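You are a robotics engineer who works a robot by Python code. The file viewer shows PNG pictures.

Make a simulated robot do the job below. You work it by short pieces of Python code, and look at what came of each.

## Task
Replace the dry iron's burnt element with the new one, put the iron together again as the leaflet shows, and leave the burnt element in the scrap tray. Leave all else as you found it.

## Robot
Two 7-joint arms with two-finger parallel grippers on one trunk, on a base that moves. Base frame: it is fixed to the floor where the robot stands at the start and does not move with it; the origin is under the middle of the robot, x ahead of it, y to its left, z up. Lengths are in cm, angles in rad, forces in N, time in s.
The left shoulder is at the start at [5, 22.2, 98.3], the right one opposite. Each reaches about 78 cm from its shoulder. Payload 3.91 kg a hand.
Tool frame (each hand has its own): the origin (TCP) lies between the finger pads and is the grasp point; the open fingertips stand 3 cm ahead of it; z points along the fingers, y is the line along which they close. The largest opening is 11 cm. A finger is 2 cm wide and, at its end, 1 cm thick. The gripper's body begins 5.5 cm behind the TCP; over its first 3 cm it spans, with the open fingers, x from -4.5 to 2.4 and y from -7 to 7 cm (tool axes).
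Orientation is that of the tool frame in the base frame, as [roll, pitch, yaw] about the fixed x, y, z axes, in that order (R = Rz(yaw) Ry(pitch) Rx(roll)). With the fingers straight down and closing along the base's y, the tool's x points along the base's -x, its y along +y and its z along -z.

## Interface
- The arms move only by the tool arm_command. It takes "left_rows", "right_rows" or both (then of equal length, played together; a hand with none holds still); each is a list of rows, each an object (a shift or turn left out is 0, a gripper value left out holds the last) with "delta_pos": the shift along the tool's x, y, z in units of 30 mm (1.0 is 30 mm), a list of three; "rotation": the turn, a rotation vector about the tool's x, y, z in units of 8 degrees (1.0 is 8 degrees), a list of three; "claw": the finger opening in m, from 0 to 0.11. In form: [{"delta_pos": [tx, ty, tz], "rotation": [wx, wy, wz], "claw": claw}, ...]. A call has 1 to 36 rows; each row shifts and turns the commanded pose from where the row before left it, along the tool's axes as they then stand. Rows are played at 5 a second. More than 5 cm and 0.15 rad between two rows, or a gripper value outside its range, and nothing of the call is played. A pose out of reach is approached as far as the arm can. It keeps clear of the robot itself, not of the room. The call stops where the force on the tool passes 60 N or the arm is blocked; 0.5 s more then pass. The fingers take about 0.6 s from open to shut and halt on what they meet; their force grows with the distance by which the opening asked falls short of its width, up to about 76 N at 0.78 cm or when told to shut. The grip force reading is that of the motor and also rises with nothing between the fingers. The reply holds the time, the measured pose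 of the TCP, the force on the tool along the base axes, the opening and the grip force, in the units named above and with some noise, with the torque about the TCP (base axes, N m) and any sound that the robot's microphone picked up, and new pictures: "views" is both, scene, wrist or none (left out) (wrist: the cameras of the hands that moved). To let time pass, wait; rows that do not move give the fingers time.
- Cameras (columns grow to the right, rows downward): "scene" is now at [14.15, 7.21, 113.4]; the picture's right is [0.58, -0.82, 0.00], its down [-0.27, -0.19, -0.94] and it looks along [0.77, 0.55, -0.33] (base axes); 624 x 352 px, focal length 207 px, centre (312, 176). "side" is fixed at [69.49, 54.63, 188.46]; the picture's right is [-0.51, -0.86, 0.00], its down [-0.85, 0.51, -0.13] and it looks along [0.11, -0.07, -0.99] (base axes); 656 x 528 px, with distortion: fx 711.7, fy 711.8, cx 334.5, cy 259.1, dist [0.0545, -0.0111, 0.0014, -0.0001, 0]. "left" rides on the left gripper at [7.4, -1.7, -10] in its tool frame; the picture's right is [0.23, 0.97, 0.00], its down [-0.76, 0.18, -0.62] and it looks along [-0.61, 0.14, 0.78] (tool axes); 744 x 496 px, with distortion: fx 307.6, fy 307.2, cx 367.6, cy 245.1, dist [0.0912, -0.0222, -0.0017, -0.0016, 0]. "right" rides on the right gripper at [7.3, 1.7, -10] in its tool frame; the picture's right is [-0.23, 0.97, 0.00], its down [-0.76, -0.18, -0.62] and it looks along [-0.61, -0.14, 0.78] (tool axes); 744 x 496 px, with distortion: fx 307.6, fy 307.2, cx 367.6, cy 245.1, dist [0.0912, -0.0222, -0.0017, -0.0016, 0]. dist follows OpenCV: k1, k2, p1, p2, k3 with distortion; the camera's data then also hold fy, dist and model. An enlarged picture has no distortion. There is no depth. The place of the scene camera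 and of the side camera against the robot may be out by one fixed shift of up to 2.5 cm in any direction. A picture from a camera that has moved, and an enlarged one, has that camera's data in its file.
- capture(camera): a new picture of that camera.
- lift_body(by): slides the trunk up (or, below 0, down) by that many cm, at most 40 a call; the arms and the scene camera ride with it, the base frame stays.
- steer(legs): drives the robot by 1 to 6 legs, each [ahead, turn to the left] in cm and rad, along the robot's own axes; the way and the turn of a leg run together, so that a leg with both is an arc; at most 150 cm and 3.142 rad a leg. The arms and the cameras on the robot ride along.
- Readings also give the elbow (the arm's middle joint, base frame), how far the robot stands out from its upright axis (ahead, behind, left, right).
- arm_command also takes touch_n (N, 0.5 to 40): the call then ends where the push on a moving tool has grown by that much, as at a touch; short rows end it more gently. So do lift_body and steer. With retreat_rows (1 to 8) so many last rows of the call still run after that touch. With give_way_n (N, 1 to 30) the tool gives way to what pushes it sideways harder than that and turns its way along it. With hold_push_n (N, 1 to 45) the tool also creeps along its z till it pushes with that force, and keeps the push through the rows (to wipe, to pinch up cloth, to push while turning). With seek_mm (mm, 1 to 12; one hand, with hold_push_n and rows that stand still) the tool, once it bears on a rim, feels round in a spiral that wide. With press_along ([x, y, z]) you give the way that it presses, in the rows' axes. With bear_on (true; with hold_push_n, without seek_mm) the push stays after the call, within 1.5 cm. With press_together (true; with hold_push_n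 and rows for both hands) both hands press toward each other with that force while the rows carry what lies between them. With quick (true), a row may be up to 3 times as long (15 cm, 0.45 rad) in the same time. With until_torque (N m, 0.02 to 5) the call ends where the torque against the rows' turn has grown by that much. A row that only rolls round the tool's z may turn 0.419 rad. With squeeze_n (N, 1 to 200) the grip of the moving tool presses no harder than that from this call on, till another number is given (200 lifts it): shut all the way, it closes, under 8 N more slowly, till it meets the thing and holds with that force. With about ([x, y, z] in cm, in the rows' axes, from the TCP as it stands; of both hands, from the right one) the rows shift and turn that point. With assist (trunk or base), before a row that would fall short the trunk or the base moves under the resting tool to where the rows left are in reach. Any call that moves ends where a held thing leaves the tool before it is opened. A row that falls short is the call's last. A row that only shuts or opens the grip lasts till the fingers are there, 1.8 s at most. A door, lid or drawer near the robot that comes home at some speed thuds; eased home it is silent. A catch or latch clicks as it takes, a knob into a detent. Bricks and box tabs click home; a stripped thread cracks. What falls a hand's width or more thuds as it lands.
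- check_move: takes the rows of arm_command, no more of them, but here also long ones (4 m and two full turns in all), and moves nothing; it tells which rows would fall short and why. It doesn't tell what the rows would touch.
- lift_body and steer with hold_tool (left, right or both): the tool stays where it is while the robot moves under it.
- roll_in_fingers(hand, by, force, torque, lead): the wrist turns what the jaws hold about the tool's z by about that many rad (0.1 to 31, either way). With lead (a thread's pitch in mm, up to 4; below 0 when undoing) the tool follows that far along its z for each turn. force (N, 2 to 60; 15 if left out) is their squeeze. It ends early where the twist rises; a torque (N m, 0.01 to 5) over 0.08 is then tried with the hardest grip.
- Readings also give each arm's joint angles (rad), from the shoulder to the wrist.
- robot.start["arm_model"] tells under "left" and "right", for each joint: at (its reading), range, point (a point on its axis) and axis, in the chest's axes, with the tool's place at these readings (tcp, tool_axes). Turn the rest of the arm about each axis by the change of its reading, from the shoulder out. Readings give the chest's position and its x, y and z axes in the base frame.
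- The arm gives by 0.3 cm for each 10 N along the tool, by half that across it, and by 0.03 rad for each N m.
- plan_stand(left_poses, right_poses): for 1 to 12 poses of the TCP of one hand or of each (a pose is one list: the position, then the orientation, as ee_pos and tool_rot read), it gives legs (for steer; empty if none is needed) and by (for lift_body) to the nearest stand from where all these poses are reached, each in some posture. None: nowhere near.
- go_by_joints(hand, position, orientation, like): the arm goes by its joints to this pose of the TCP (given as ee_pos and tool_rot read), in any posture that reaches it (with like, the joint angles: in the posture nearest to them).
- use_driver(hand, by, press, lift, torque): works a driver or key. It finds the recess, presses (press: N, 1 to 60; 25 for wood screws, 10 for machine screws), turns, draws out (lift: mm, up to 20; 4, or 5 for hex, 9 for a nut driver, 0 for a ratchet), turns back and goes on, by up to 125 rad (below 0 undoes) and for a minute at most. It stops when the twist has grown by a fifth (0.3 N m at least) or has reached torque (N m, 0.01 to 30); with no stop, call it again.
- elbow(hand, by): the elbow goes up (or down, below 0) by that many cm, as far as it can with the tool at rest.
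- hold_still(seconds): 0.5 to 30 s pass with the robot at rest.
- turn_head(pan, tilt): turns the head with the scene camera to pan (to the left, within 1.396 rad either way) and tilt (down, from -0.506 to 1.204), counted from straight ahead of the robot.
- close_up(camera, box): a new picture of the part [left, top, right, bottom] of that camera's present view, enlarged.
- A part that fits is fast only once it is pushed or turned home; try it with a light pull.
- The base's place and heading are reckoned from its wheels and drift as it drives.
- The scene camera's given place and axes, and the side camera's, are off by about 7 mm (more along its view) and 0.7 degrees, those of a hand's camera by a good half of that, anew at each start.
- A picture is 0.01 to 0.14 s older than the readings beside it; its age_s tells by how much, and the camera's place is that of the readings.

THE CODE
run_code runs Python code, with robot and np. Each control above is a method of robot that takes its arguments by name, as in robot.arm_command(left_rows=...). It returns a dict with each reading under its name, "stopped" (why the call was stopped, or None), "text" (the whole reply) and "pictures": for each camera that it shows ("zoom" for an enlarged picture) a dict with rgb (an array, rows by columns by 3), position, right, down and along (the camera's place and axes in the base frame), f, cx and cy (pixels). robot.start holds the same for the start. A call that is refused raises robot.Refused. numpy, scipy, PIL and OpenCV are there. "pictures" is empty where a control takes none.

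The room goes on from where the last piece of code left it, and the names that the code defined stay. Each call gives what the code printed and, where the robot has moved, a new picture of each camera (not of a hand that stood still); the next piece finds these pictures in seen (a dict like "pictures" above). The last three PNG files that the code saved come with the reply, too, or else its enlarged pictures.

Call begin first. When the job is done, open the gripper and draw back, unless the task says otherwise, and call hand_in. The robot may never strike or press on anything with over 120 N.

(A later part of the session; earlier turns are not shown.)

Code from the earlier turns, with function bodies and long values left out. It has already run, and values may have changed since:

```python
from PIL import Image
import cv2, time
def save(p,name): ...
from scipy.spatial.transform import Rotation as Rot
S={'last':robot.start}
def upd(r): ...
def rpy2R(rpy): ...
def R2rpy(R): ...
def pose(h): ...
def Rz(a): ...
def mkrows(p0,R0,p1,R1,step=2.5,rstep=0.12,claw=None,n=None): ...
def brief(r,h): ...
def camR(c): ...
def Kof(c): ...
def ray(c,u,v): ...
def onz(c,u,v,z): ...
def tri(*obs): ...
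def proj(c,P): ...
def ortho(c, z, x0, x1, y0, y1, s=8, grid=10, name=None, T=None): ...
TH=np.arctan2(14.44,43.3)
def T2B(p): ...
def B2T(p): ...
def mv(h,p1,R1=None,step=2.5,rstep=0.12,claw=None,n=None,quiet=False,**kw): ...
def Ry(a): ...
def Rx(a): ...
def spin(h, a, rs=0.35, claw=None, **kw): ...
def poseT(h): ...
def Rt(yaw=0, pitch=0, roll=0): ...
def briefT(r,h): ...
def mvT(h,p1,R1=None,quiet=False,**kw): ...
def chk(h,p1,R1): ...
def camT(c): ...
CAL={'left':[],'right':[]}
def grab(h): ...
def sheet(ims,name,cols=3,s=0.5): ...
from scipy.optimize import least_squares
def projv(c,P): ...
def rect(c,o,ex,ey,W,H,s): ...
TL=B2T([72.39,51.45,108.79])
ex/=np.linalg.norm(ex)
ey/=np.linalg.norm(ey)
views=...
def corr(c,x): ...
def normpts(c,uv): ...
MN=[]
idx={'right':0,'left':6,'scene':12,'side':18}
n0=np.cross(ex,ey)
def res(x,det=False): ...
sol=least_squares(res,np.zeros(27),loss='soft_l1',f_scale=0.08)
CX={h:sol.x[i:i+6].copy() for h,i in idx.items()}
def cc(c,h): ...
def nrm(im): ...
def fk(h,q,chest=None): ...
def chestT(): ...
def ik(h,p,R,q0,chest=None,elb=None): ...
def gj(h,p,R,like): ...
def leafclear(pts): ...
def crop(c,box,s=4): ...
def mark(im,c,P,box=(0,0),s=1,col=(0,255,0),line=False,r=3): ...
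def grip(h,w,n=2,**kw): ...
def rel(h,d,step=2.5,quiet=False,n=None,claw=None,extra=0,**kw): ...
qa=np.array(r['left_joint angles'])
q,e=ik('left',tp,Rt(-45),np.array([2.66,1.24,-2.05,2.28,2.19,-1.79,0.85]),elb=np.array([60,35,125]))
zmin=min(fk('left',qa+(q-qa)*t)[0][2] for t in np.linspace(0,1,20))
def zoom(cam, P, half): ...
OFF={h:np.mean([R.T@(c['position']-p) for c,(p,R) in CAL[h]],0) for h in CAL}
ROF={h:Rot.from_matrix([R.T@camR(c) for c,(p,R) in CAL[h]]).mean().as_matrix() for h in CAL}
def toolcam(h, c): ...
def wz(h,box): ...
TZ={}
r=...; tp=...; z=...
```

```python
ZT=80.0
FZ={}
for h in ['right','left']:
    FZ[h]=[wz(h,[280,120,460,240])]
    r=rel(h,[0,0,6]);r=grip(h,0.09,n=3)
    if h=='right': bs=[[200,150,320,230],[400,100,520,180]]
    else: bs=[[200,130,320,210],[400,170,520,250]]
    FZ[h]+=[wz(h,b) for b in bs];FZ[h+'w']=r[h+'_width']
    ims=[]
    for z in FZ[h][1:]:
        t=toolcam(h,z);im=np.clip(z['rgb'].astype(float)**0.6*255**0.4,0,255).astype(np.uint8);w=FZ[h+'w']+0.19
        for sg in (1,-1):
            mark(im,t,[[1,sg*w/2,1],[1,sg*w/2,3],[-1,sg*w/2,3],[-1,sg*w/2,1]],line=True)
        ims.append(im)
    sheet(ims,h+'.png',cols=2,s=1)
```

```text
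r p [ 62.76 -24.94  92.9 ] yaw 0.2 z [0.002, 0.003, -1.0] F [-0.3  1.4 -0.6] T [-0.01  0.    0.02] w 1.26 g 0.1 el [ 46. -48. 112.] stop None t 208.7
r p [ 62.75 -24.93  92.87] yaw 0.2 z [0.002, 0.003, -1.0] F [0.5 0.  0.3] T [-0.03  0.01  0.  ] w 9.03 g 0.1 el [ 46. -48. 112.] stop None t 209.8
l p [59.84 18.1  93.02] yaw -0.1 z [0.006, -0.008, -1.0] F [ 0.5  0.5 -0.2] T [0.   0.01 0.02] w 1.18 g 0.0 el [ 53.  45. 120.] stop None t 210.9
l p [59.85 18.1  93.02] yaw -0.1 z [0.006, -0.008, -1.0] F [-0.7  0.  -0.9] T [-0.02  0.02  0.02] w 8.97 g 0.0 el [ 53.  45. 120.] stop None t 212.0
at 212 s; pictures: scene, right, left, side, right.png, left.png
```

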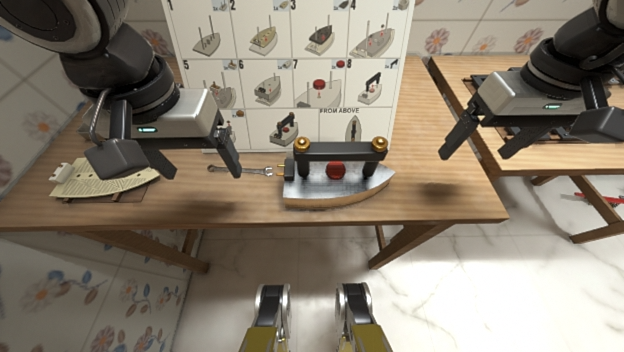

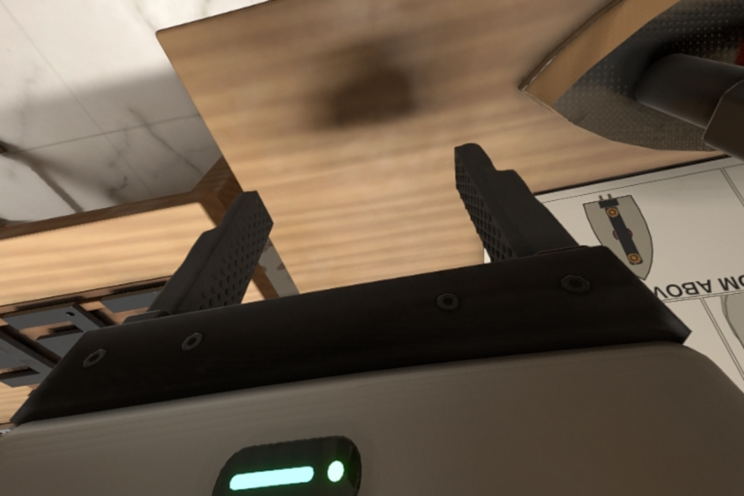

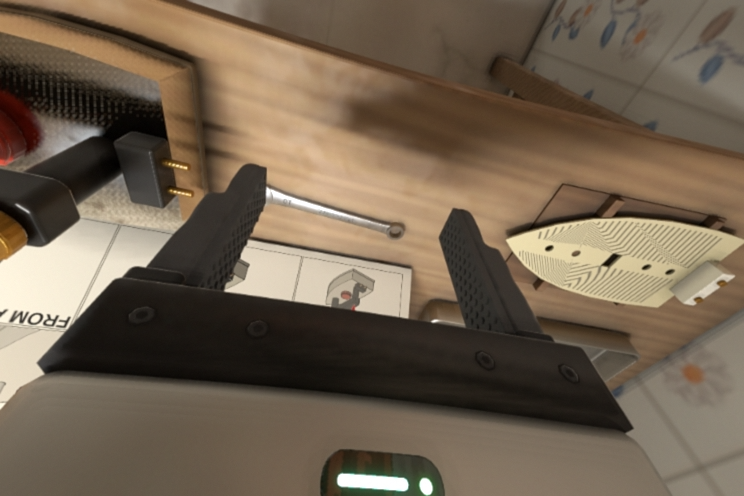

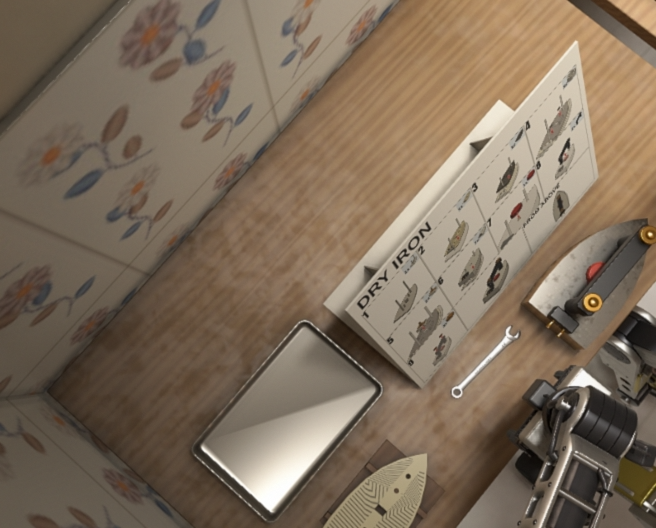

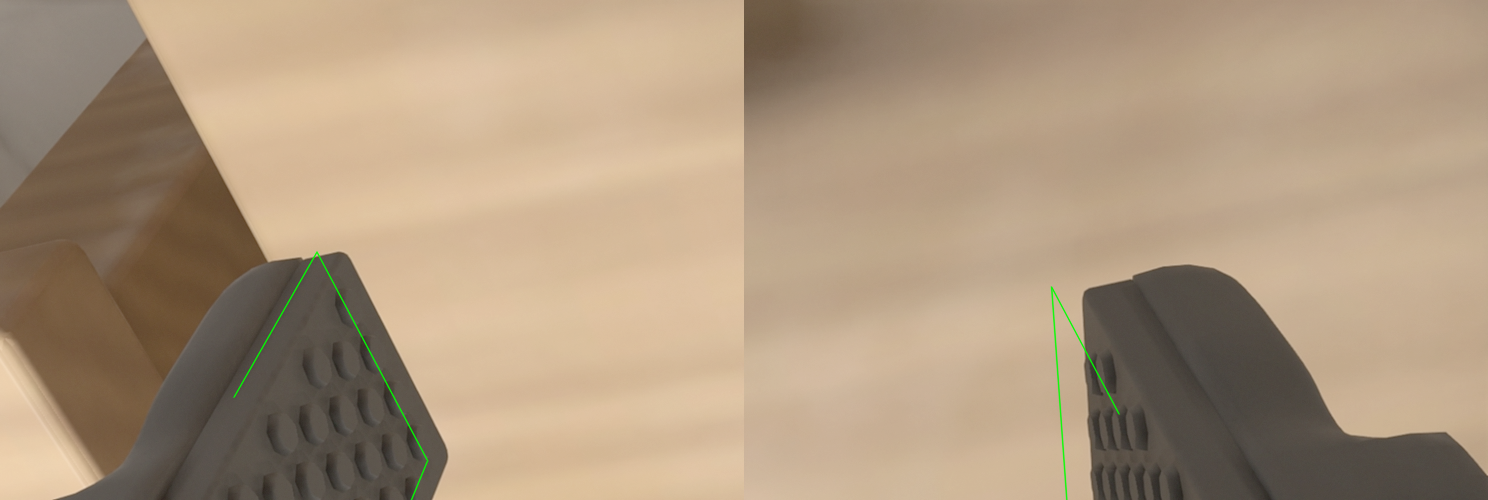

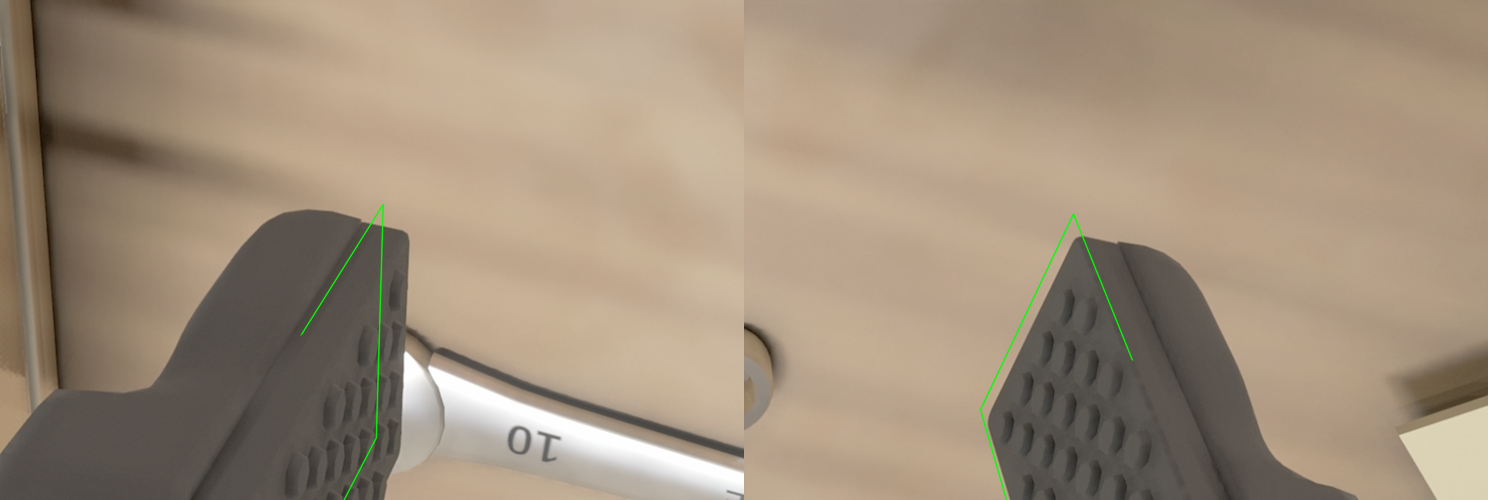

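```python
FO={'right':[(0,1.26,1,-1,232,220),(0,1.26,1,1,358,190),(1,9.03,1,-1,345,250),(1,9.03,-1,-1,449,457),(2,9.03,1,1,339,289)],
    'left':[(0,1.18,1,-1,293,270),(0,1.18,1,1,405,296),(1,8.97,1,-1,409,232),(2,8.97,1,1,334,235),(2,8.97,-1,1,242,421)]}
TP=[(p,R) for _,(p,R) in CAL['right']]+[(p,R) for _,(p,R) in CAL['left']]
# true camera mount in the tool frame: t, rotvec on ROF
def mount(h,x): return x[:3], ROF[h]@Rot.from_rotvec(x[3:6]).as_matrix()
def setcam(c,pos,R):
    d=dict(c);d['position']=pos;d['right'],d['down'],d['along']=R.T;return d
MN2=[(a,b,na[:20],nb[:20]) for a,b,na,nb in MN]
def res2(x,det=False):
    cs=[];pr=[]
    for i,(h,c) in enumerate(views):
        if i<15:
            t,Rm=mount(h,x[idx[h]:idx[h]+6]);d=x[36+6*i:42+6*i]
            p=TP[i][0]+d[:3];R=Rot.from_rotvec(d[3:]).as_matrix()@TP[i][1]
            cs.append(setcam(c,p+R@t,R@Rm))
            o=x[30+idx[h]//2:33+idx[h]//2]
            pr+=[d[:3]/0.065,d[3:]/0.0007,(p+R@o-c['position'])/0.065]
        else: cs.append(corr(c,x[idx[h]:idx[h]+6]))
    n=n0+x[24]*ex+x[25]*ey;d0=n@TL+x[26];out=[]
    for a,b,na,nb in MN2:
        P=[]
        for c,nn in ((cs[a],na),(cs[b],nb)):
            w=nn@camR(c).T;t=(d0-n@c['position'])/(w@n);P.append(c['position']+w*t[:,None])
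        e=(P[0]-P[1]);out.append(np.c_[e@ex,e@ey].ravel()/0.08)
    fo=[]
    for h in FO:
        t,Rm=mount(h,x[idx[h]:idx[h]+6])
        for k,w,sx,sy,u,v in FO[h]:
            fo.append((projv(setcam(FZ[h][k],t,Rm),[sx*(1+x[28]),sy*(w+x[27])/2,3+x[29]])[0]-[u,v])/3)
    if det: return np.std(np.concatenate(out))*0.08,np.array(fo)*3,np.std(np.concatenate(pr))
    return np.r_[np.concatenate(out),np.concatenate(pr),np.concatenate(fo),x[27]/0.2,x[28]/0.05,x[29]/0.04]
x0=np.zeros(36+90);x0[12:27]=sol.x[12:27]
for h in ['right','left']:
    x0[idx[h]:idx[h]+3]=OFF[h]+ROF[h]@CX[h][:3];x0[idx[h]+3:idx[h]+6]=CX[h][3:];x0[30+idx[h]//2:33+idx[h]//2]=OFF[h]
print(x0[:12])
t0=time.time();s2=least_squares(res2,x0,max_nfev=8);print(time.time()-t0)
print(np.round(s2.x[:36],4).tolist());print(res2(s2.x,True))
cov=np.linalg.inv(s2.jac.T@s2.jac);print(np.round(np.sqrt(np.diag(cov))[:30],4).tolist())
```

```text
[  6.89   2.34 -10.09  -0.01   0.     0.     7.84  -1.33 -10.26  -0.     0.    -0.  ]
3.4545581340789795
[6.8394, 2.0392, -10.0277, -0.0079, 0.0064, 0.0021, 7.993, -1.6208, -10.225, -0.0061, 0.0076, -0.002, -0.7744, 1.5268, 1.6417, -0.0011, 0.0157, 0.0143, -0.9905, -0.0611, 1.7583, 0.0027, -0.0035, 0.0051, 0.0021, -0.0025, 2.7218, 0.1273, -0.0287, 0.0065, 7.4324, 1.7263, -10.0669, 7.4002, -1.8091, -9.9376]
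(np.float64(0.0370296932518139), array([[-0.5 , -0.44],
       [-3.89,  2.65],
       [-2.07,  0.48],
       [-0.55, -1.14],
       [-1.64, -1.5 ],
       [ 1.82,  1.68],
       [-0.21, -0.93],
       [-0.69, -0.14],
       [ 0.91, -1.06],
       [ 2.18,  0.05]]), np.float64(0.8571643628882019))
[0.025, 0.0184, 0.0458, 0.0007, 0.0008, 0.0009, 0.03, 0.0204, 0.0503, 0.0007, 0.0009, 0.0009, 0.0897, 0.1108, 0.0656, 0.0021, 0.0017, 0.001, 0.091, 0.102, 0.1368, 0.0009, 0.0009, 0.0011, 0.0009, 0.0007, 0.0427, 0.0274, 0.011, 0.0351]
at 212 s; pictures: none, as the robot has not moved
```

```python
MT={h:mount(h,s2.x[idx[h]:idx[h]+6]) for h in ['right','left']}
OFFH={'right':s2.x[30:33],'left':s2.x[33:36]}
CX['scene']=s2.x[12:18];CX['side']=s2.x[18:24]
def tcam(h,c): return setcam(c,*MT[h])
def wcam(h,c):
    p,R=poseT(h);p=(p+B2T(c['position'])-R@OFFH[h])/2
    d=setcam(c,p+R@MT[h][0],R@MT[h][1]);d['tool']=(p,R);return d
def look(h):
    return wcam(h,robot.capture(camera=h)['pictures'][h])
def est(h):
    return look(h)['tool']
def zoom(cam,P,half=62):
    w=cam in('left','right')
    c=robot.capture(camera=cam)['pictures'][cam]
    c=wcam(cam,c) if w else cc(c,cam)
    u,v=projv(c,P)[0];H,W=c['rgb'].shape[:2]
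    hw=half;hh=half*H/W
    u=np.clip(u,hw,W-hw);v=np.clip(v,hh,H-hh)
    z=robot.close_up(camera=cam,box=[float(u-hw),float(v-hh),float(u+hw),float(v+hh)])['pictures']['zoom']
    return wcam(cam,z) if w else cc(z,cam)
def nudge(h,p1,R1=None,tol=0.08,it=2,quiet=False,**kw):
    r=None
    for i in range(it):
        p,R=est(h);RR=R if R1 is None else R1
        if np.linalg.norm(p-p1)<tol and np.linalg.norm(Rot.from_matrix(R.T@RR).as_rotvec())<0.005: break
        rows=mkrows(p,R,p1,RR,step=0.5,rstep=0.05)+[{}]
        r=upd(robot.arm_command(**{h+'_rows':rows},**kw))
        if r['stopped']: break
    if not quiet:
        briefT(r if r else S['last'],h);print('   est',est(h)[0])
    return r
def go(h,p1,R1=None,**kw):
    p1=np.array(p1,float)
    r=mvT(h,p1,R1,quiet=True,**kw)
    if r['stopped']: briefT(r,h);return r
    nudge(h,p1,R1);return S['last']
def circ(c,r,n=48): 
    a=np.linspace(0,2*np.pi,n+1);return np.array(c)+np.c_[r*np.cos(a),r*np.sin(a),0*a]
def gam(im,g=0.7): return np.clip((im/255.)**g*255,0,255).astype(np.uint8)
r=mvT('left',[56,24,100],Rt(0))
r=mvT('right',[62,-22,100],Rt(0),claw=0.045)
r=go('right',[63.4,-9.2,98],Rt(0))
Z1=zoom('right',[63.4,-9.2,92],62);save(Z1,'a.png')
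r=go('right',[63.4,-9.2,98],Rt(-90))
Z2=zoom('right',[63.4,-9.2,92],62);save(Z2,'b.png')
Z3=zoom('left',[63.4,3,90],100);save(Z3,'c.png')
```

```text
l p [56.1  24.01 99.97] yaw -0.1 z [0.002, -0.001, -1.0] F [-0.7 -0.1  0.2] T [0.04 0.01 0.03] w 8.97 g 0.1 el [ 45.  50. 119.] stop None t 213.2
r p [ 62.08 -22.03 100.1 ] yaw -0.0 z [0.004, 0.002, -1.0] F [0.4 0.2 0.1] T [ 0.03 -0.01 -0.01] w 4.5 g 0.1 el [ 48. -47. 115.] stop None t 214.4
r p [63.42 -9.31 97.98] yaw -0.1 z [-0.002, -0.003, -1.0] F [ 0.2  0.8 -0.6] T [0.01 0.01 0.03] w 4.5 g 0.1 el [ 58. -38. 117.] stop None t 216.6
   est [63.43 -9.23 97.99]
r p [63.46 -9.2  98.17] yaw -90.3 z [-0.007, 0.001, -1.0] F [0.6 0.2 0.4] T [-0.    0.02  0.  ] w 4.5 g 0.2 el [ 58. -37. 119.] stop None t 220.8
   est [63.44 -9.16 98.19]
at 221 s; pictures: scene, right, left, side, a.png, b.png, c.png
```

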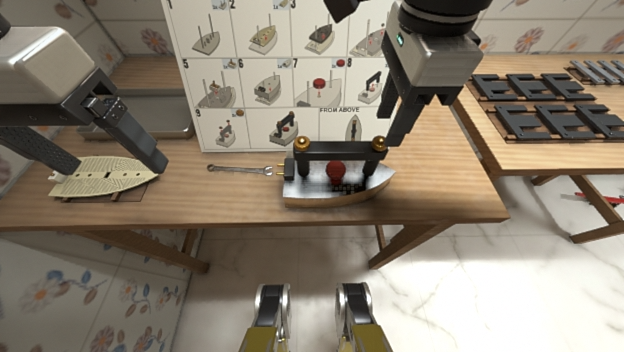

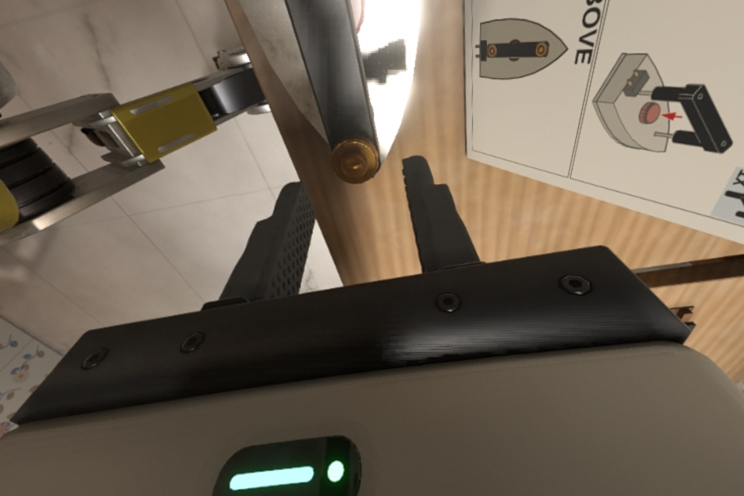

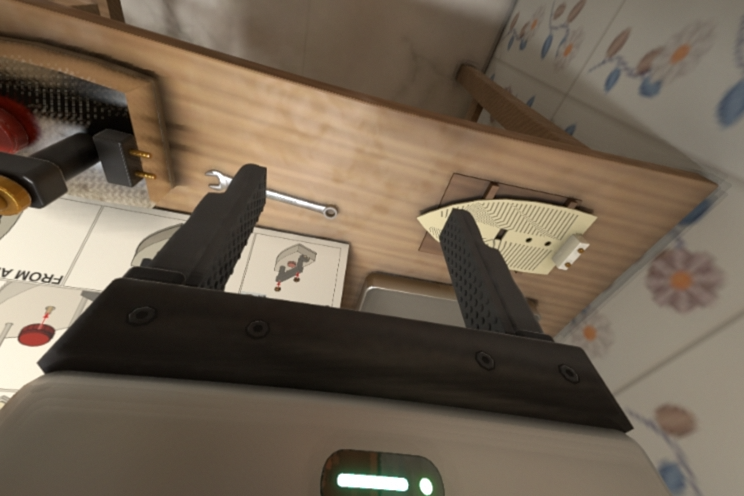

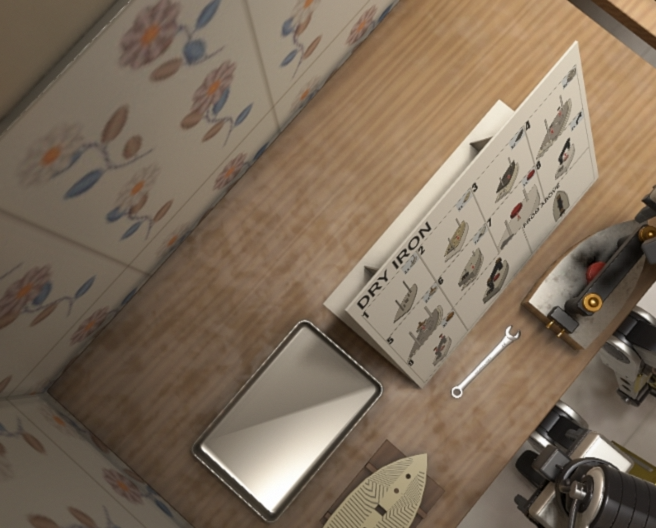

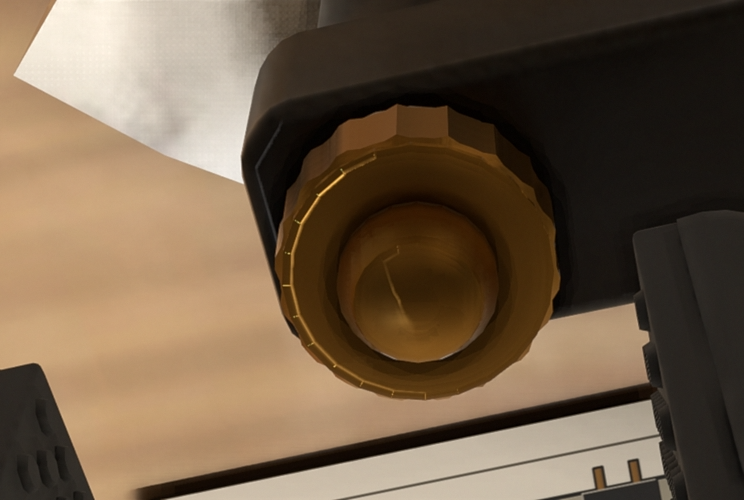

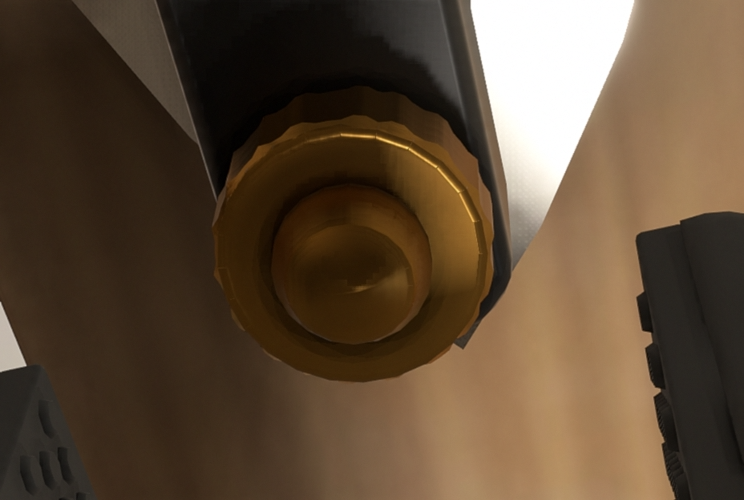

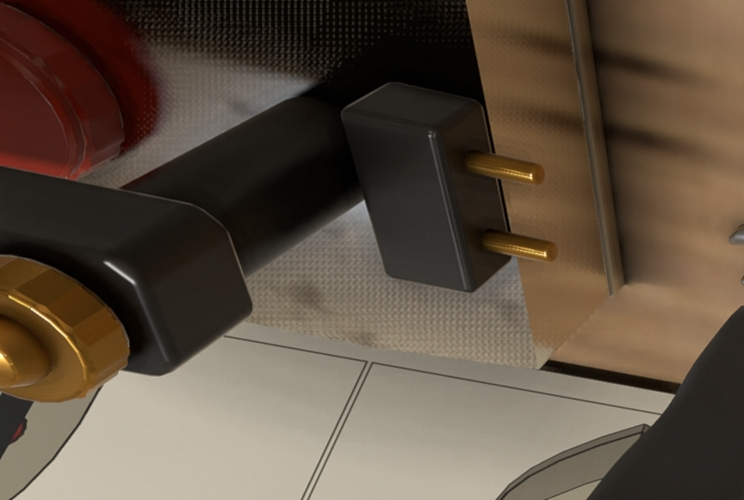

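```python
P,e=tri((Z1,419,266),(Z2,354,248));print(P,e)
ims=[]
for Z in (Z1,Z2):
    im=gam(Z['rgb']);mark(im,Z,circ(P,1.3),line=True);mark(im,Z,circ(P-[0,0,0.8],1.3)[:],line=True,col=(0,255,255));ims.append(im)
sheet(ims,'a.png',cols=2,s=1)
Z4=zoom('scene',[63.4,-3,88],70)
im=gam(Z4['rgb'])
for dv in (0,12.1):
    mark(im,Z4,circ(P+[0,dv,0],1.3),line=True);mark(im,Z4,circ(P+[0,dv,-0.8],1.3),line=True,col=(0,255,255))
Image.fromarray(im).resize((1248,704)).save('b.png')
```

```text
[63.34 -8.78 92.83] [0.05, 0.05]
at 221 s; pictures: a.png, b.png
```

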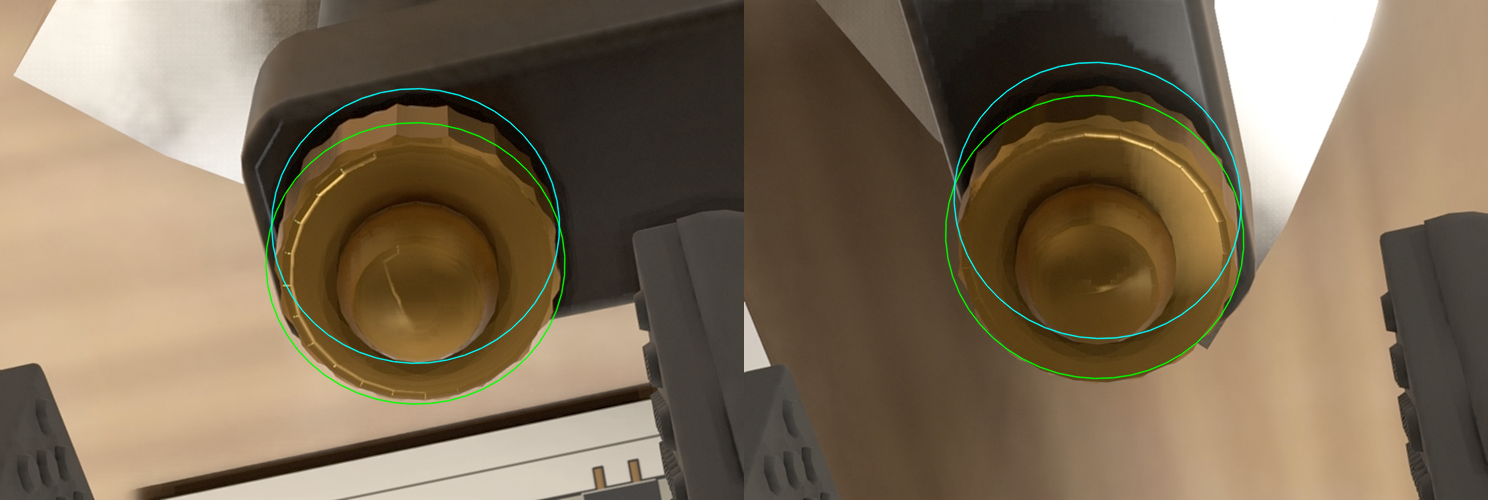

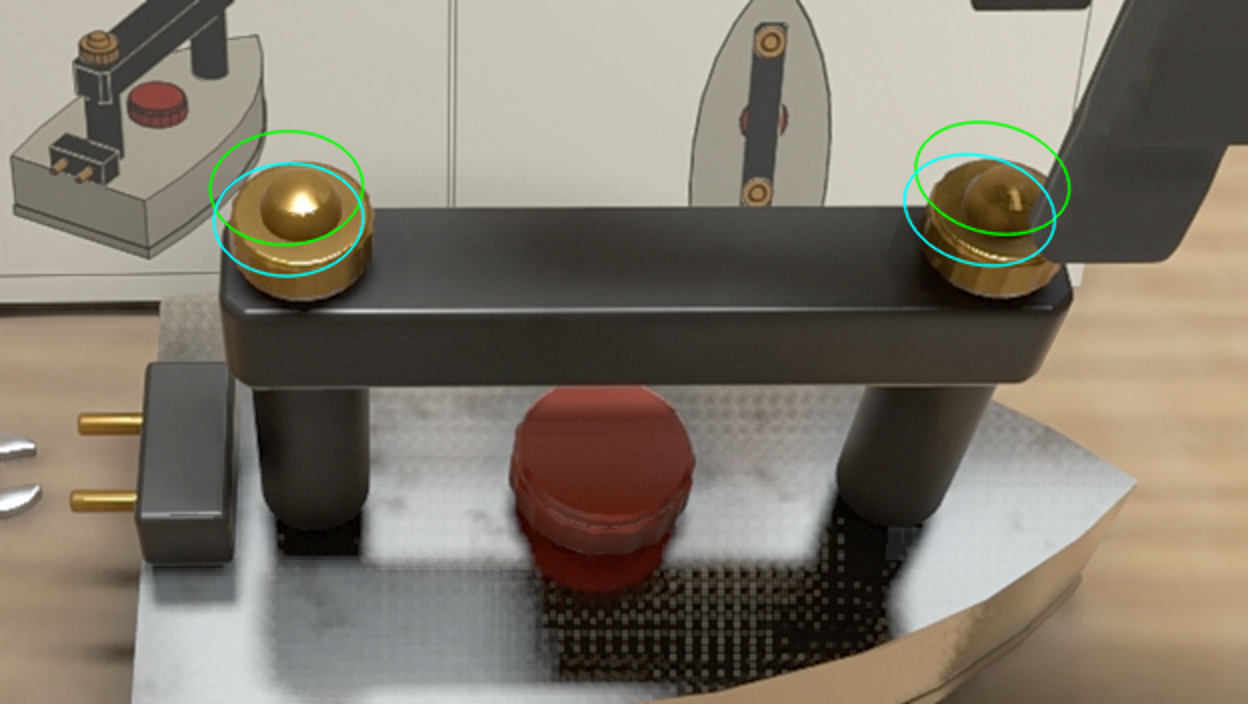

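```python
r=go('right',[63.3,-8.9,96.5],Rt(0),claw=0.045)
r=rel('right',[0,0,-3.3],step=0.1,touch_n=3);r=upd(robot.hold_still(seconds=0.5));briefT(r,'right');print(est('right')[0])
Z1=zoom('right',[63.4,-8.9,92],62);save(Z1,'a.png')
```

```text
r p [63.3  -8.86 96.41] yaw 0.0 z [0.0, -0.004, -1.0] F [ 0.5 -0.6 -1.5] T [-0.01 -0.02  0.01] w 4.5 g 0.0 el [ 58. -37. 116.] stop None t 224.6
   est [63.28 -8.87 96.54]
r p [63.3  -8.81 94.81] yaw 0.0 z [0.0, -0.002, -1.0] F [-0.3  0.1  1.2] T [-0.01  0.    0.01] w 4.5 g 0.0 el [ 59. -37. 116.] stop stopped in row 20 (right hand): the force on the tool changed by as much as was asked; the commanded pose now lies on the row's line, as far along as the tool got t 229.2
   >> stopped in row 20 (right hand): the force on the tool changed by as much as was asked; the commanded pose now lies on the row's line, as far along as the tool got
r p [63.31 -8.81 94.81] yaw 0.0 z [0.0, -0.004, -1.0] F [0.1 0.2 0.9] T [ 0.03 -0.    0.02] w 4.5 g 0.1 el [ 59. -37. 116.] stop None t 229.7
[63.31 -8.8  94.75]
at 230 s; pictures: scene, right, side, a.png
```

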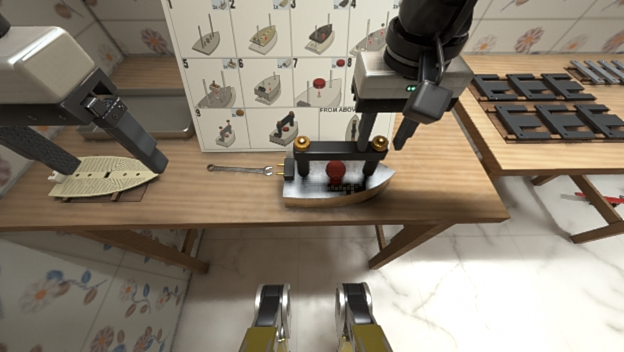

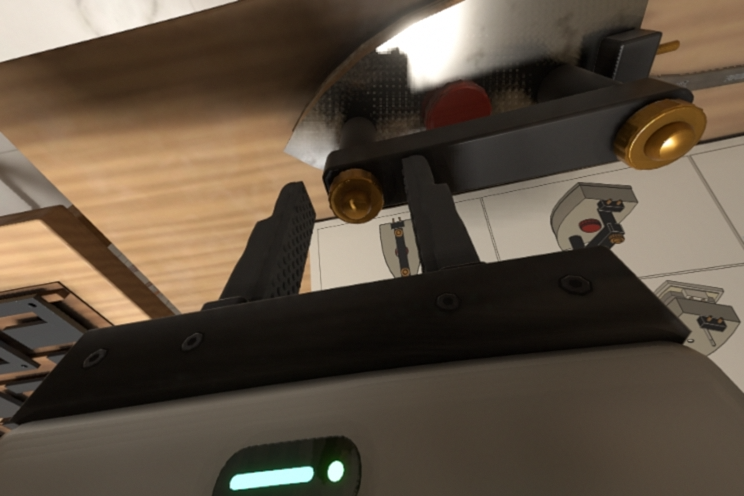

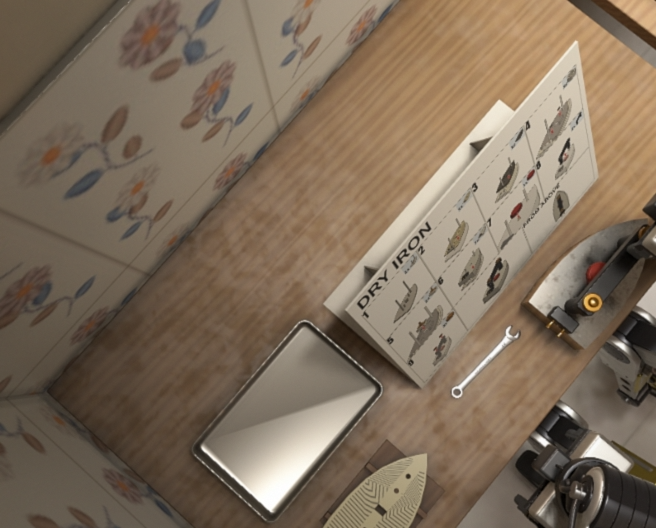

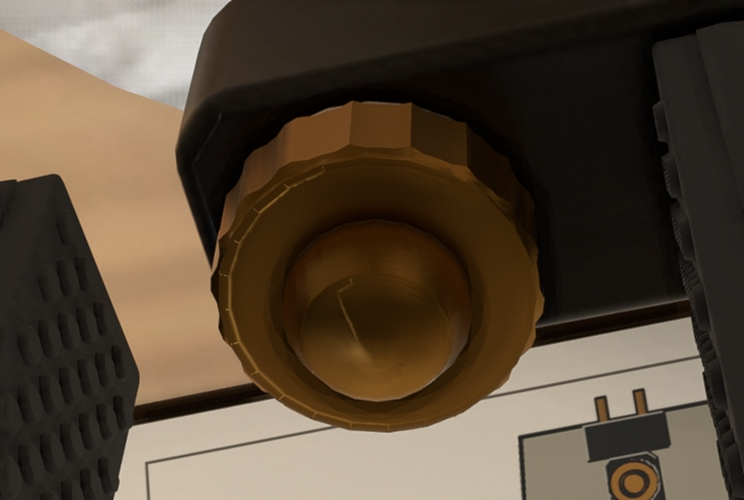

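```python
def cfit(c,pts,z):
    P=np.array([onz(c,u,v,z) for u,v in pts])
    A=np.c_[2*P[:,:2],np.ones(len(P))];s_=np.linalg.lstsq(A,(P[:,:2]**2).sum(1),rcond=None)[0]
    r=np.sqrt(s_[2]+s_[0]**2+s_[1]**2)
    return np.array([s_[0],s_[1],z]),round(r,3),round(float(np.std(np.linalg.norm(P[:,:2]-s_[:2],axis=1))),3)
T=tcam('right',Z1)
print(cfit(T,[(217,312),(352,147),(412,149),(545,305),(385,433),(252,382),(512,378),(242,203),(512,200),(470,165),(292,165)],2.15))
print(cfit(T,[(352,101),(412,102),(467,122),(509,158),(292,119),(248,153)],3.0))
p,R=Z1['tool'];print(p)
```

```text
(array([-0.18, -0.02,  2.15]), np.float64(1.262), 0.012)
(array([-0.27, -0.07,  3.  ]), np.float64(1.311), 0.004)
[63.31 -8.8  94.75]
at 230 s; pictures: none, as the robot has not moved
```

```python
r=rel('right',[0.2,-0.03,0.15],n=2,extra=2)
r=grip('right',0.03);r=grip('right',0.0,n=1,squeeze_n=15);r=grip('right',0.0,n=2,squeeze_n=200)
CAPF=est('right');print(CAPF[0])
for i in range(8):
    r=spin('right',-np.radians(2));briefT(r,'right')
Z1=zoom('right',[63.4,-8.9,92],62);save(Z1,'a.png')
```

```text
r p [63.44 -8.92 94.96] yaw 0.0 z [0.0, -0.004, -1.0] F [ 0.   0.7 -0.2] T [0.03 0.01 0.02] w 4.5 g 0.1 el [ 59. -37. 115.] stop None t 230.5
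r p [63.44 -8.95 94.97] yaw -0.0 z [0.001, 0.008, -1.0] F [ 0.2  1.  -0.5] T [ 0.02 -0.02  0.01] w 2.98 g 0.1 el [ 58. -38. 115.] stop None t 231.3
r p [63.43 -8.86 94.98] yaw -0.3 z [0.0, 0.004, -1.0] F [ 0.6  2.4 -0.4] T [0.09 0.01 0.03] w 2.38 g 18.9 el [ 59. -37. 116.] stop None t 232.1
r p [63.43 -8.86 94.98] yaw -0.3 z [0.002, 0.005, -1.0] F [ 0.4  3.7 -0.2] T [-0.07  0.02  0.01] w 2.35 g 75.1 el [ 59. -37. 116.] stop None t 232.6
[63.52 -8.85 95.01]
r p [63.43 -8.86 94.98] yaw 1.5 z [0.001, 0.006, -1.0] F [-0.5  2.1  1.9] T [-0.08  0.02 -0.04] w 2.35 g 75.3 el [ 58. -37. 115.] stop None t 233.1
r p [63.48 -8.91 95.  ] yaw 3.4 z [0.002, 0.005, -1.0] F [0.3 4.2 0.1] T [-0.02  0.03 -0.07] w 2.35 g 75.6 el [ 58. -37. 115.] stop None t 233.5
r p [63.48 -8.91 95.  ] yaw 5.4 z [0.001, 0.006, -1.0] F [-0.6  3.4  0.5] T [ 0.05 -0.05 -0.09] w 2.35 g 75.8 el [ 58. -37. 116.] stop None t 234.0
r p [63.48 -8.9  95.  ] yaw 7.4 z [0.0, 0.007, -1.0] F [-0.9  4.4  0.7] T [ 0.02 -0.03 -0.02] w 2.35 g 75.4 el [ 58. -37. 116.] stop None t 234.5
r p [63.48 -8.9  95.  ] yaw 9.5 z [0.001, 0.007, -1.0] F [-0.1  4.1  0.2] T [ 0.01  0.01 -0.08] w 2.35 g 74.9 el [ 58. -38. 115.] stop None t 234.9
r p [63.48 -8.9  95.  ] yaw 11.3 z [0.001, 0.007, -1.0] F [-0.9  3.7 -0.5] T [ 0.01  0.05 -0.07] w 2.35 g 74.9 el [ 58. -38. 115.] stop None t 235.4
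r p [63.48 -8.89 95.  ] yaw 13.4 z [0.001, 0.005, -1.0] F [0.4 5.7 0.4] T [ 0.   -0.05 -0.04] w 2.35 g 75.6 el [ 59. -38. 115.] stop None t 235.8
r p [63.48 -8.89 95.  ] yaw 15.2 z [-0.001, 0.004, -1.0] F [-0.4  5.  -0.6] T [ 0.01 -0.03 -0.04] w 2.35 g 75.7 el [ 59. -38. 115.] stop None t 236.3
at 236 s; pictures: scene, right, side, a.png
```

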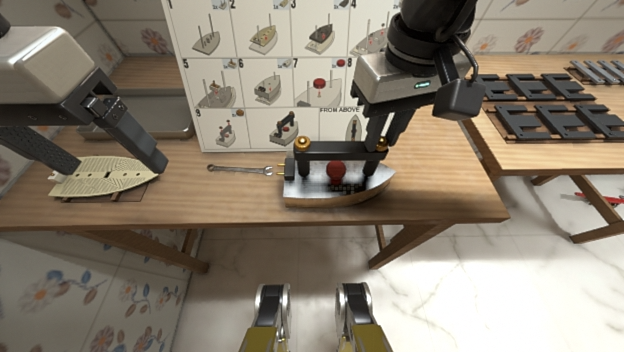

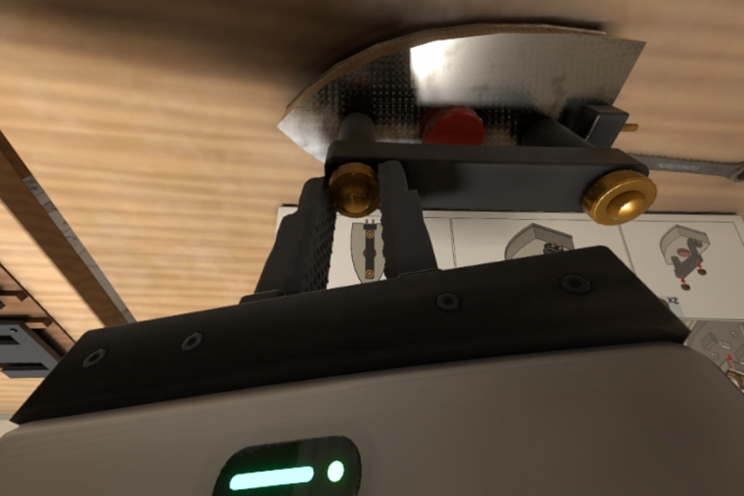

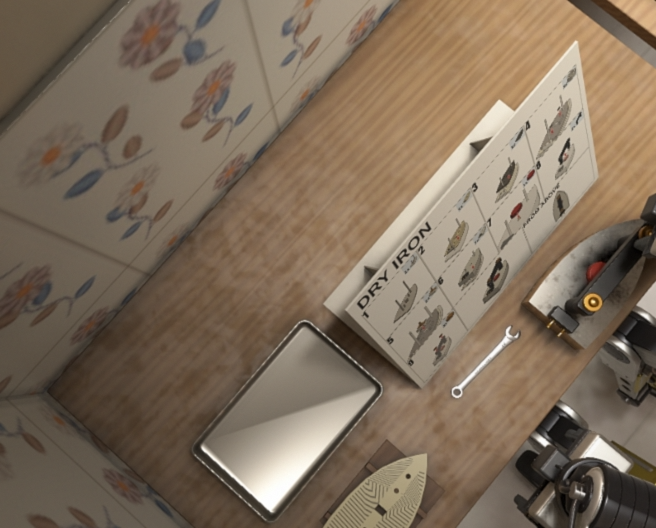

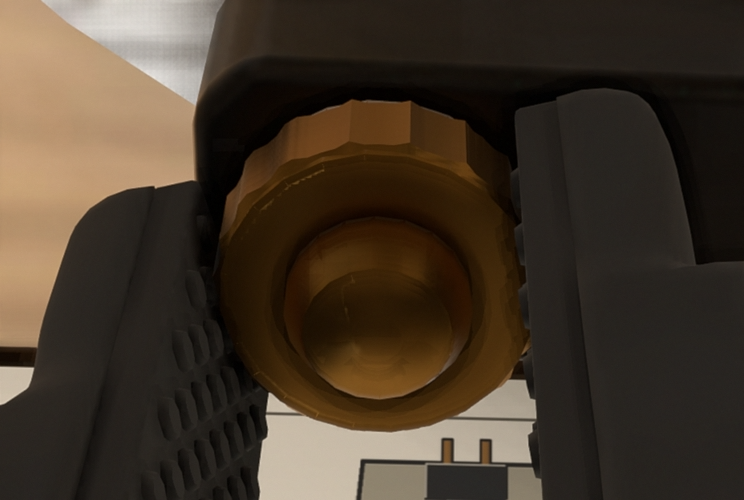

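```python
r=upd(robot.roll_in_fingers(hand='right',by=-6.28,force=15,lead=-1.0));briefT(r,'right');print(r['right_joint angles'])
Z1=zoom('right',[63.4,-8.9,92],62);save(Z1,'a.png')
Z4=zoom('scene',[63.4,-8.9,92],52);save(Z4,'b.png')
```

```text
r p [63.42 -8.86 95.02] yaw 16.3 z [-0.002, 0.007, -1.0] F [-0.5  0.8  1.1] T [-0.01  0.03  0.01] w 3.79 g 0.1 el [ 59. -37. 110.] stop None t 265.0
   >> fingers rolled: -6.283
   >> strokes: 3
[1.534, 0.648, -1.403, 2.136, -1.515, 1.703, -1.939]
at 265 s; pictures: scene, right, side, a.png, b.png
```

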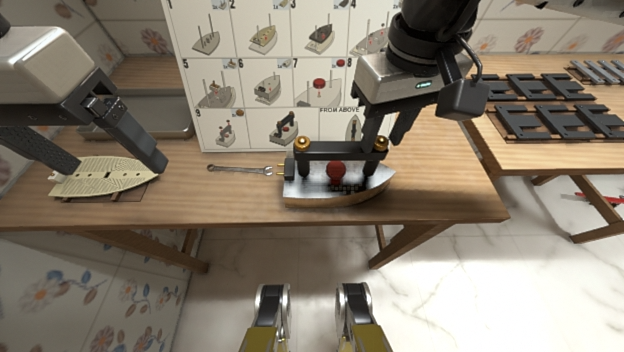

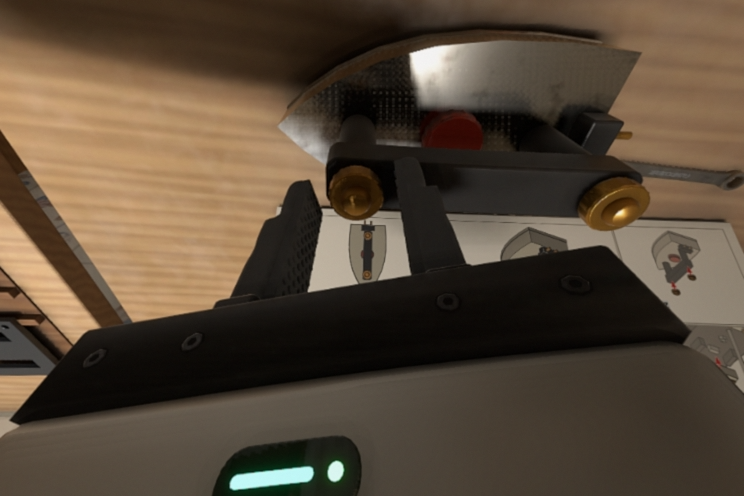

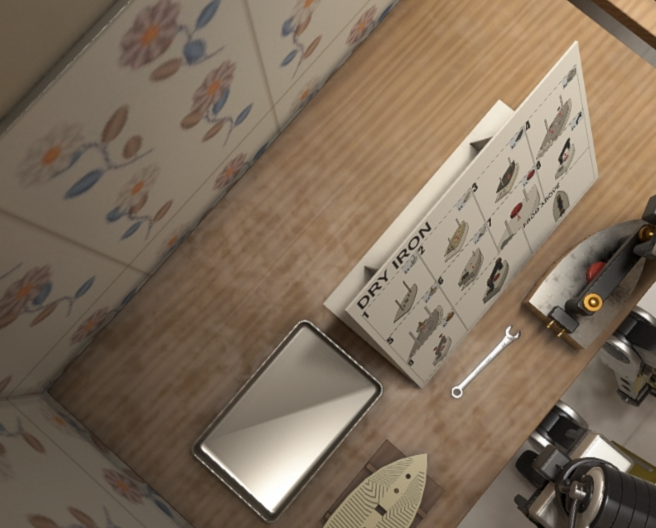

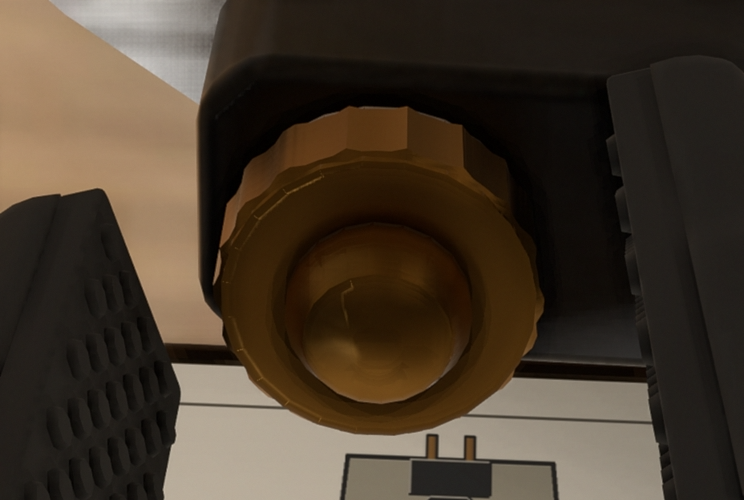

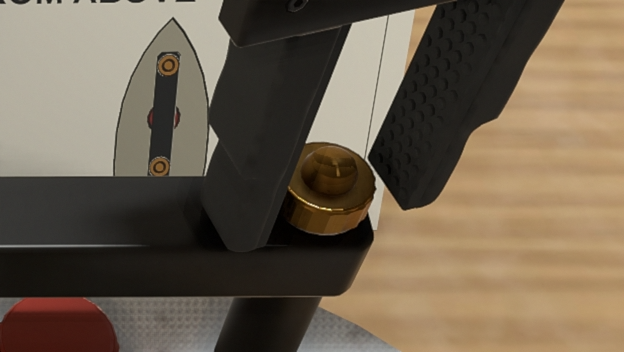

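```python
t0=time.time()
r=upd(robot.roll_in_fingers(hand='right',by=-31,force=15,lead=-1.0));briefT(r,'right');print(time.time()-t0)
Z1=zoom('right',[63.4,-8.9,92.5],62);save(Z1,'a.png')
Z4=zoom('scene',[63.4,-8.9,92],52);save(Z4,'b.png')
```

```text
r p [63.21 -8.96 95.36] yaw 57.0 z [-0.007, -0.004, -1.0] F [-0.5 -0.6 -0.6] T [-0.   -0.01  0.  ] w 3.8 g 0.1 el [ 59. -36. 106.] stop None t 331.5
   >> fingers rolled: -16.406
   >> strokes: 6
101.07496213912964
at 332 s; pictures: scene, right, side, a.png, b.png
```

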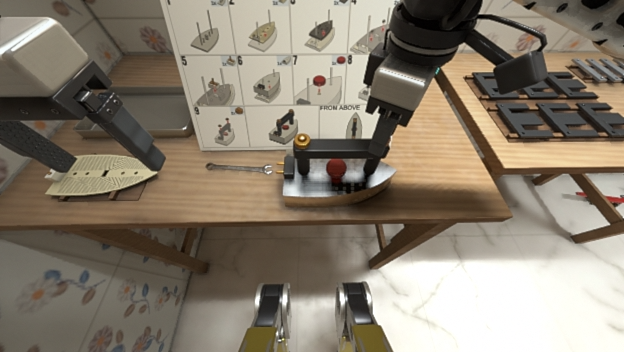

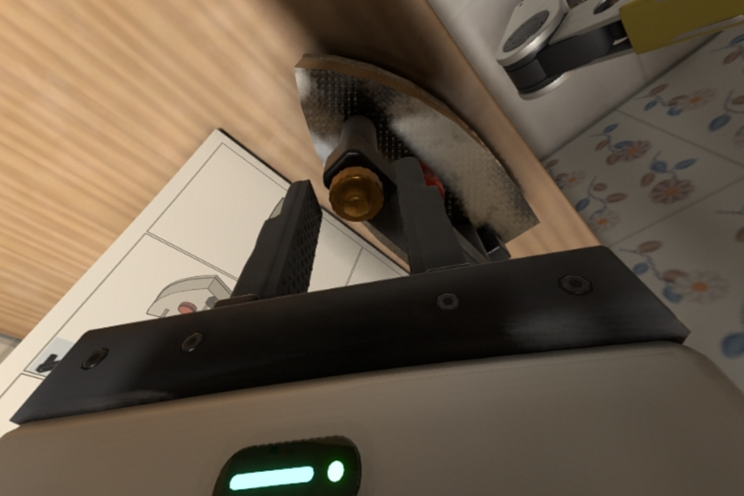

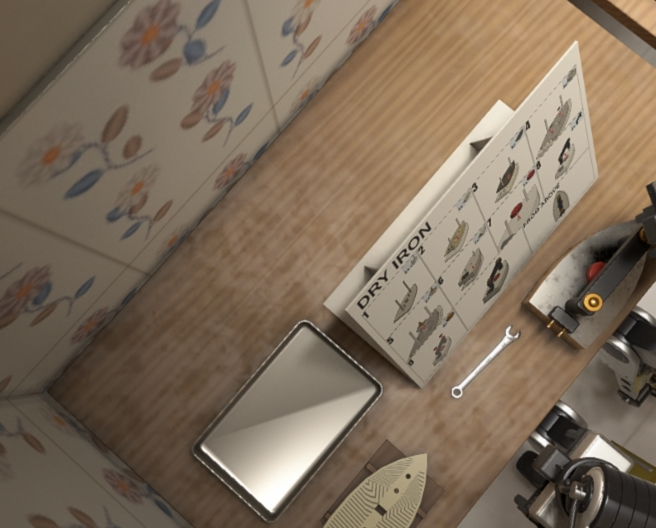

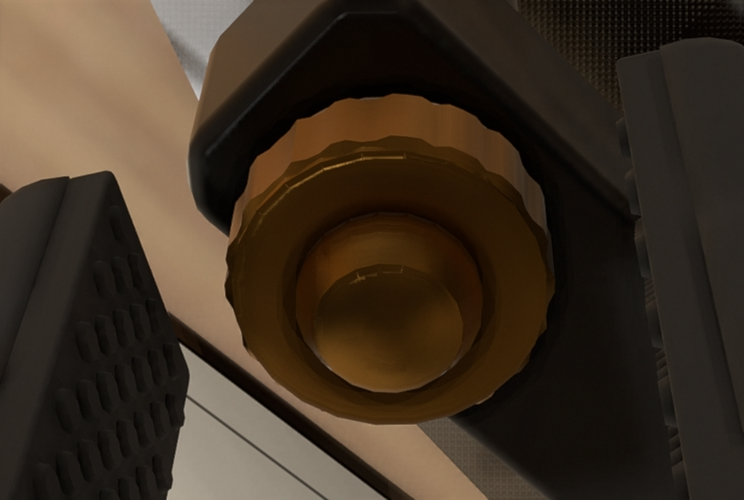

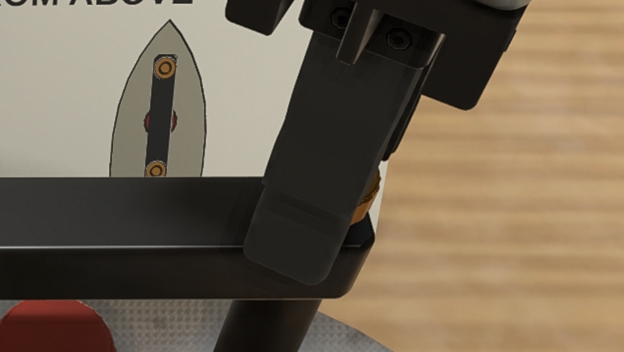

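```python
print(S['last']['text'])
r=upd(robot.roll_in_fingers(hand='right',by=-31,force=15,lead=-1.0));briefT(r,'right')
Z1=zoom('right',[63.4,-8.9,92.8],62);save(Z1,'a.png')
Z4=zoom('scene',[63.4,-8.9,92],52);save(Z4,'b.png')
```

```text
clock: 331.5
left_ee_pos: [45.66, 40.53, 99.95]
left_tool_rot: [3.141, -0.002, -2.821]
left_force: [0.0, 0.4, -0.1]
left_mean force: [0.17, 0.19, -0.07]
left_torque: [-0.04, -0.01, -0.03]
left_width: 8.97
left_grip_force: 0.1
left_joint angles: [2.33, 1.176, -1.972, 2.449, 1.984, -1.56, 1.215]
left_elbow: [26.52, 61.7, 118.55]
right_ee_pos: [62.8, 11.5, 95.36]
right_tool_rot: [3.138, -0.007, -1.824]
right_force: [-0.3, -0.7, -0.6]
right_mean force: [-0.46, 0.16, -0.24]
right_torque: [0.0, -0.01, 0.0]
right_width: 3.8
right_grip_force: 0.1
right_joint angles: [1.393, 0.604, -1.223, 2.126, -1.559, 1.861, -2.642]
right_elbow: [67.56, -15.48, 106.09]
trunk travel left (down, up): [-34.3, 14.0]
robot x, y, heading: [27.18, 10.43, 0.314]
stands out: [40.2, 29.3, 55.1, 44.2]
chest position: [27.23, 10.54, 110.05]
chest axes: [[0.9498, 0.313, 0.0], [-0.313, 0.9498, 0.0], [0.0, 0.0, 1.0]]
head pan, tilt: [0.0, 1.0]
fingers rolled: -16.406
strokes: 6
r p [63.43 -8.96 95.82] yaw 57.0 z [-0.009, -0.003, -1.0] F [-1.6 -0.4 -0.2] T [-0.02  0.03 -0.02] w 2.4 g 9.0 el [ 59. -37. 108.] stop it has come off its thread and is still held t 347.6
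   >> fingers rolled: -3.142
   >> strokes: 2
   >> stopped: it has come off its thread and is still held
at 348 s; pictures: scene, right, side, a.png, b.png
```

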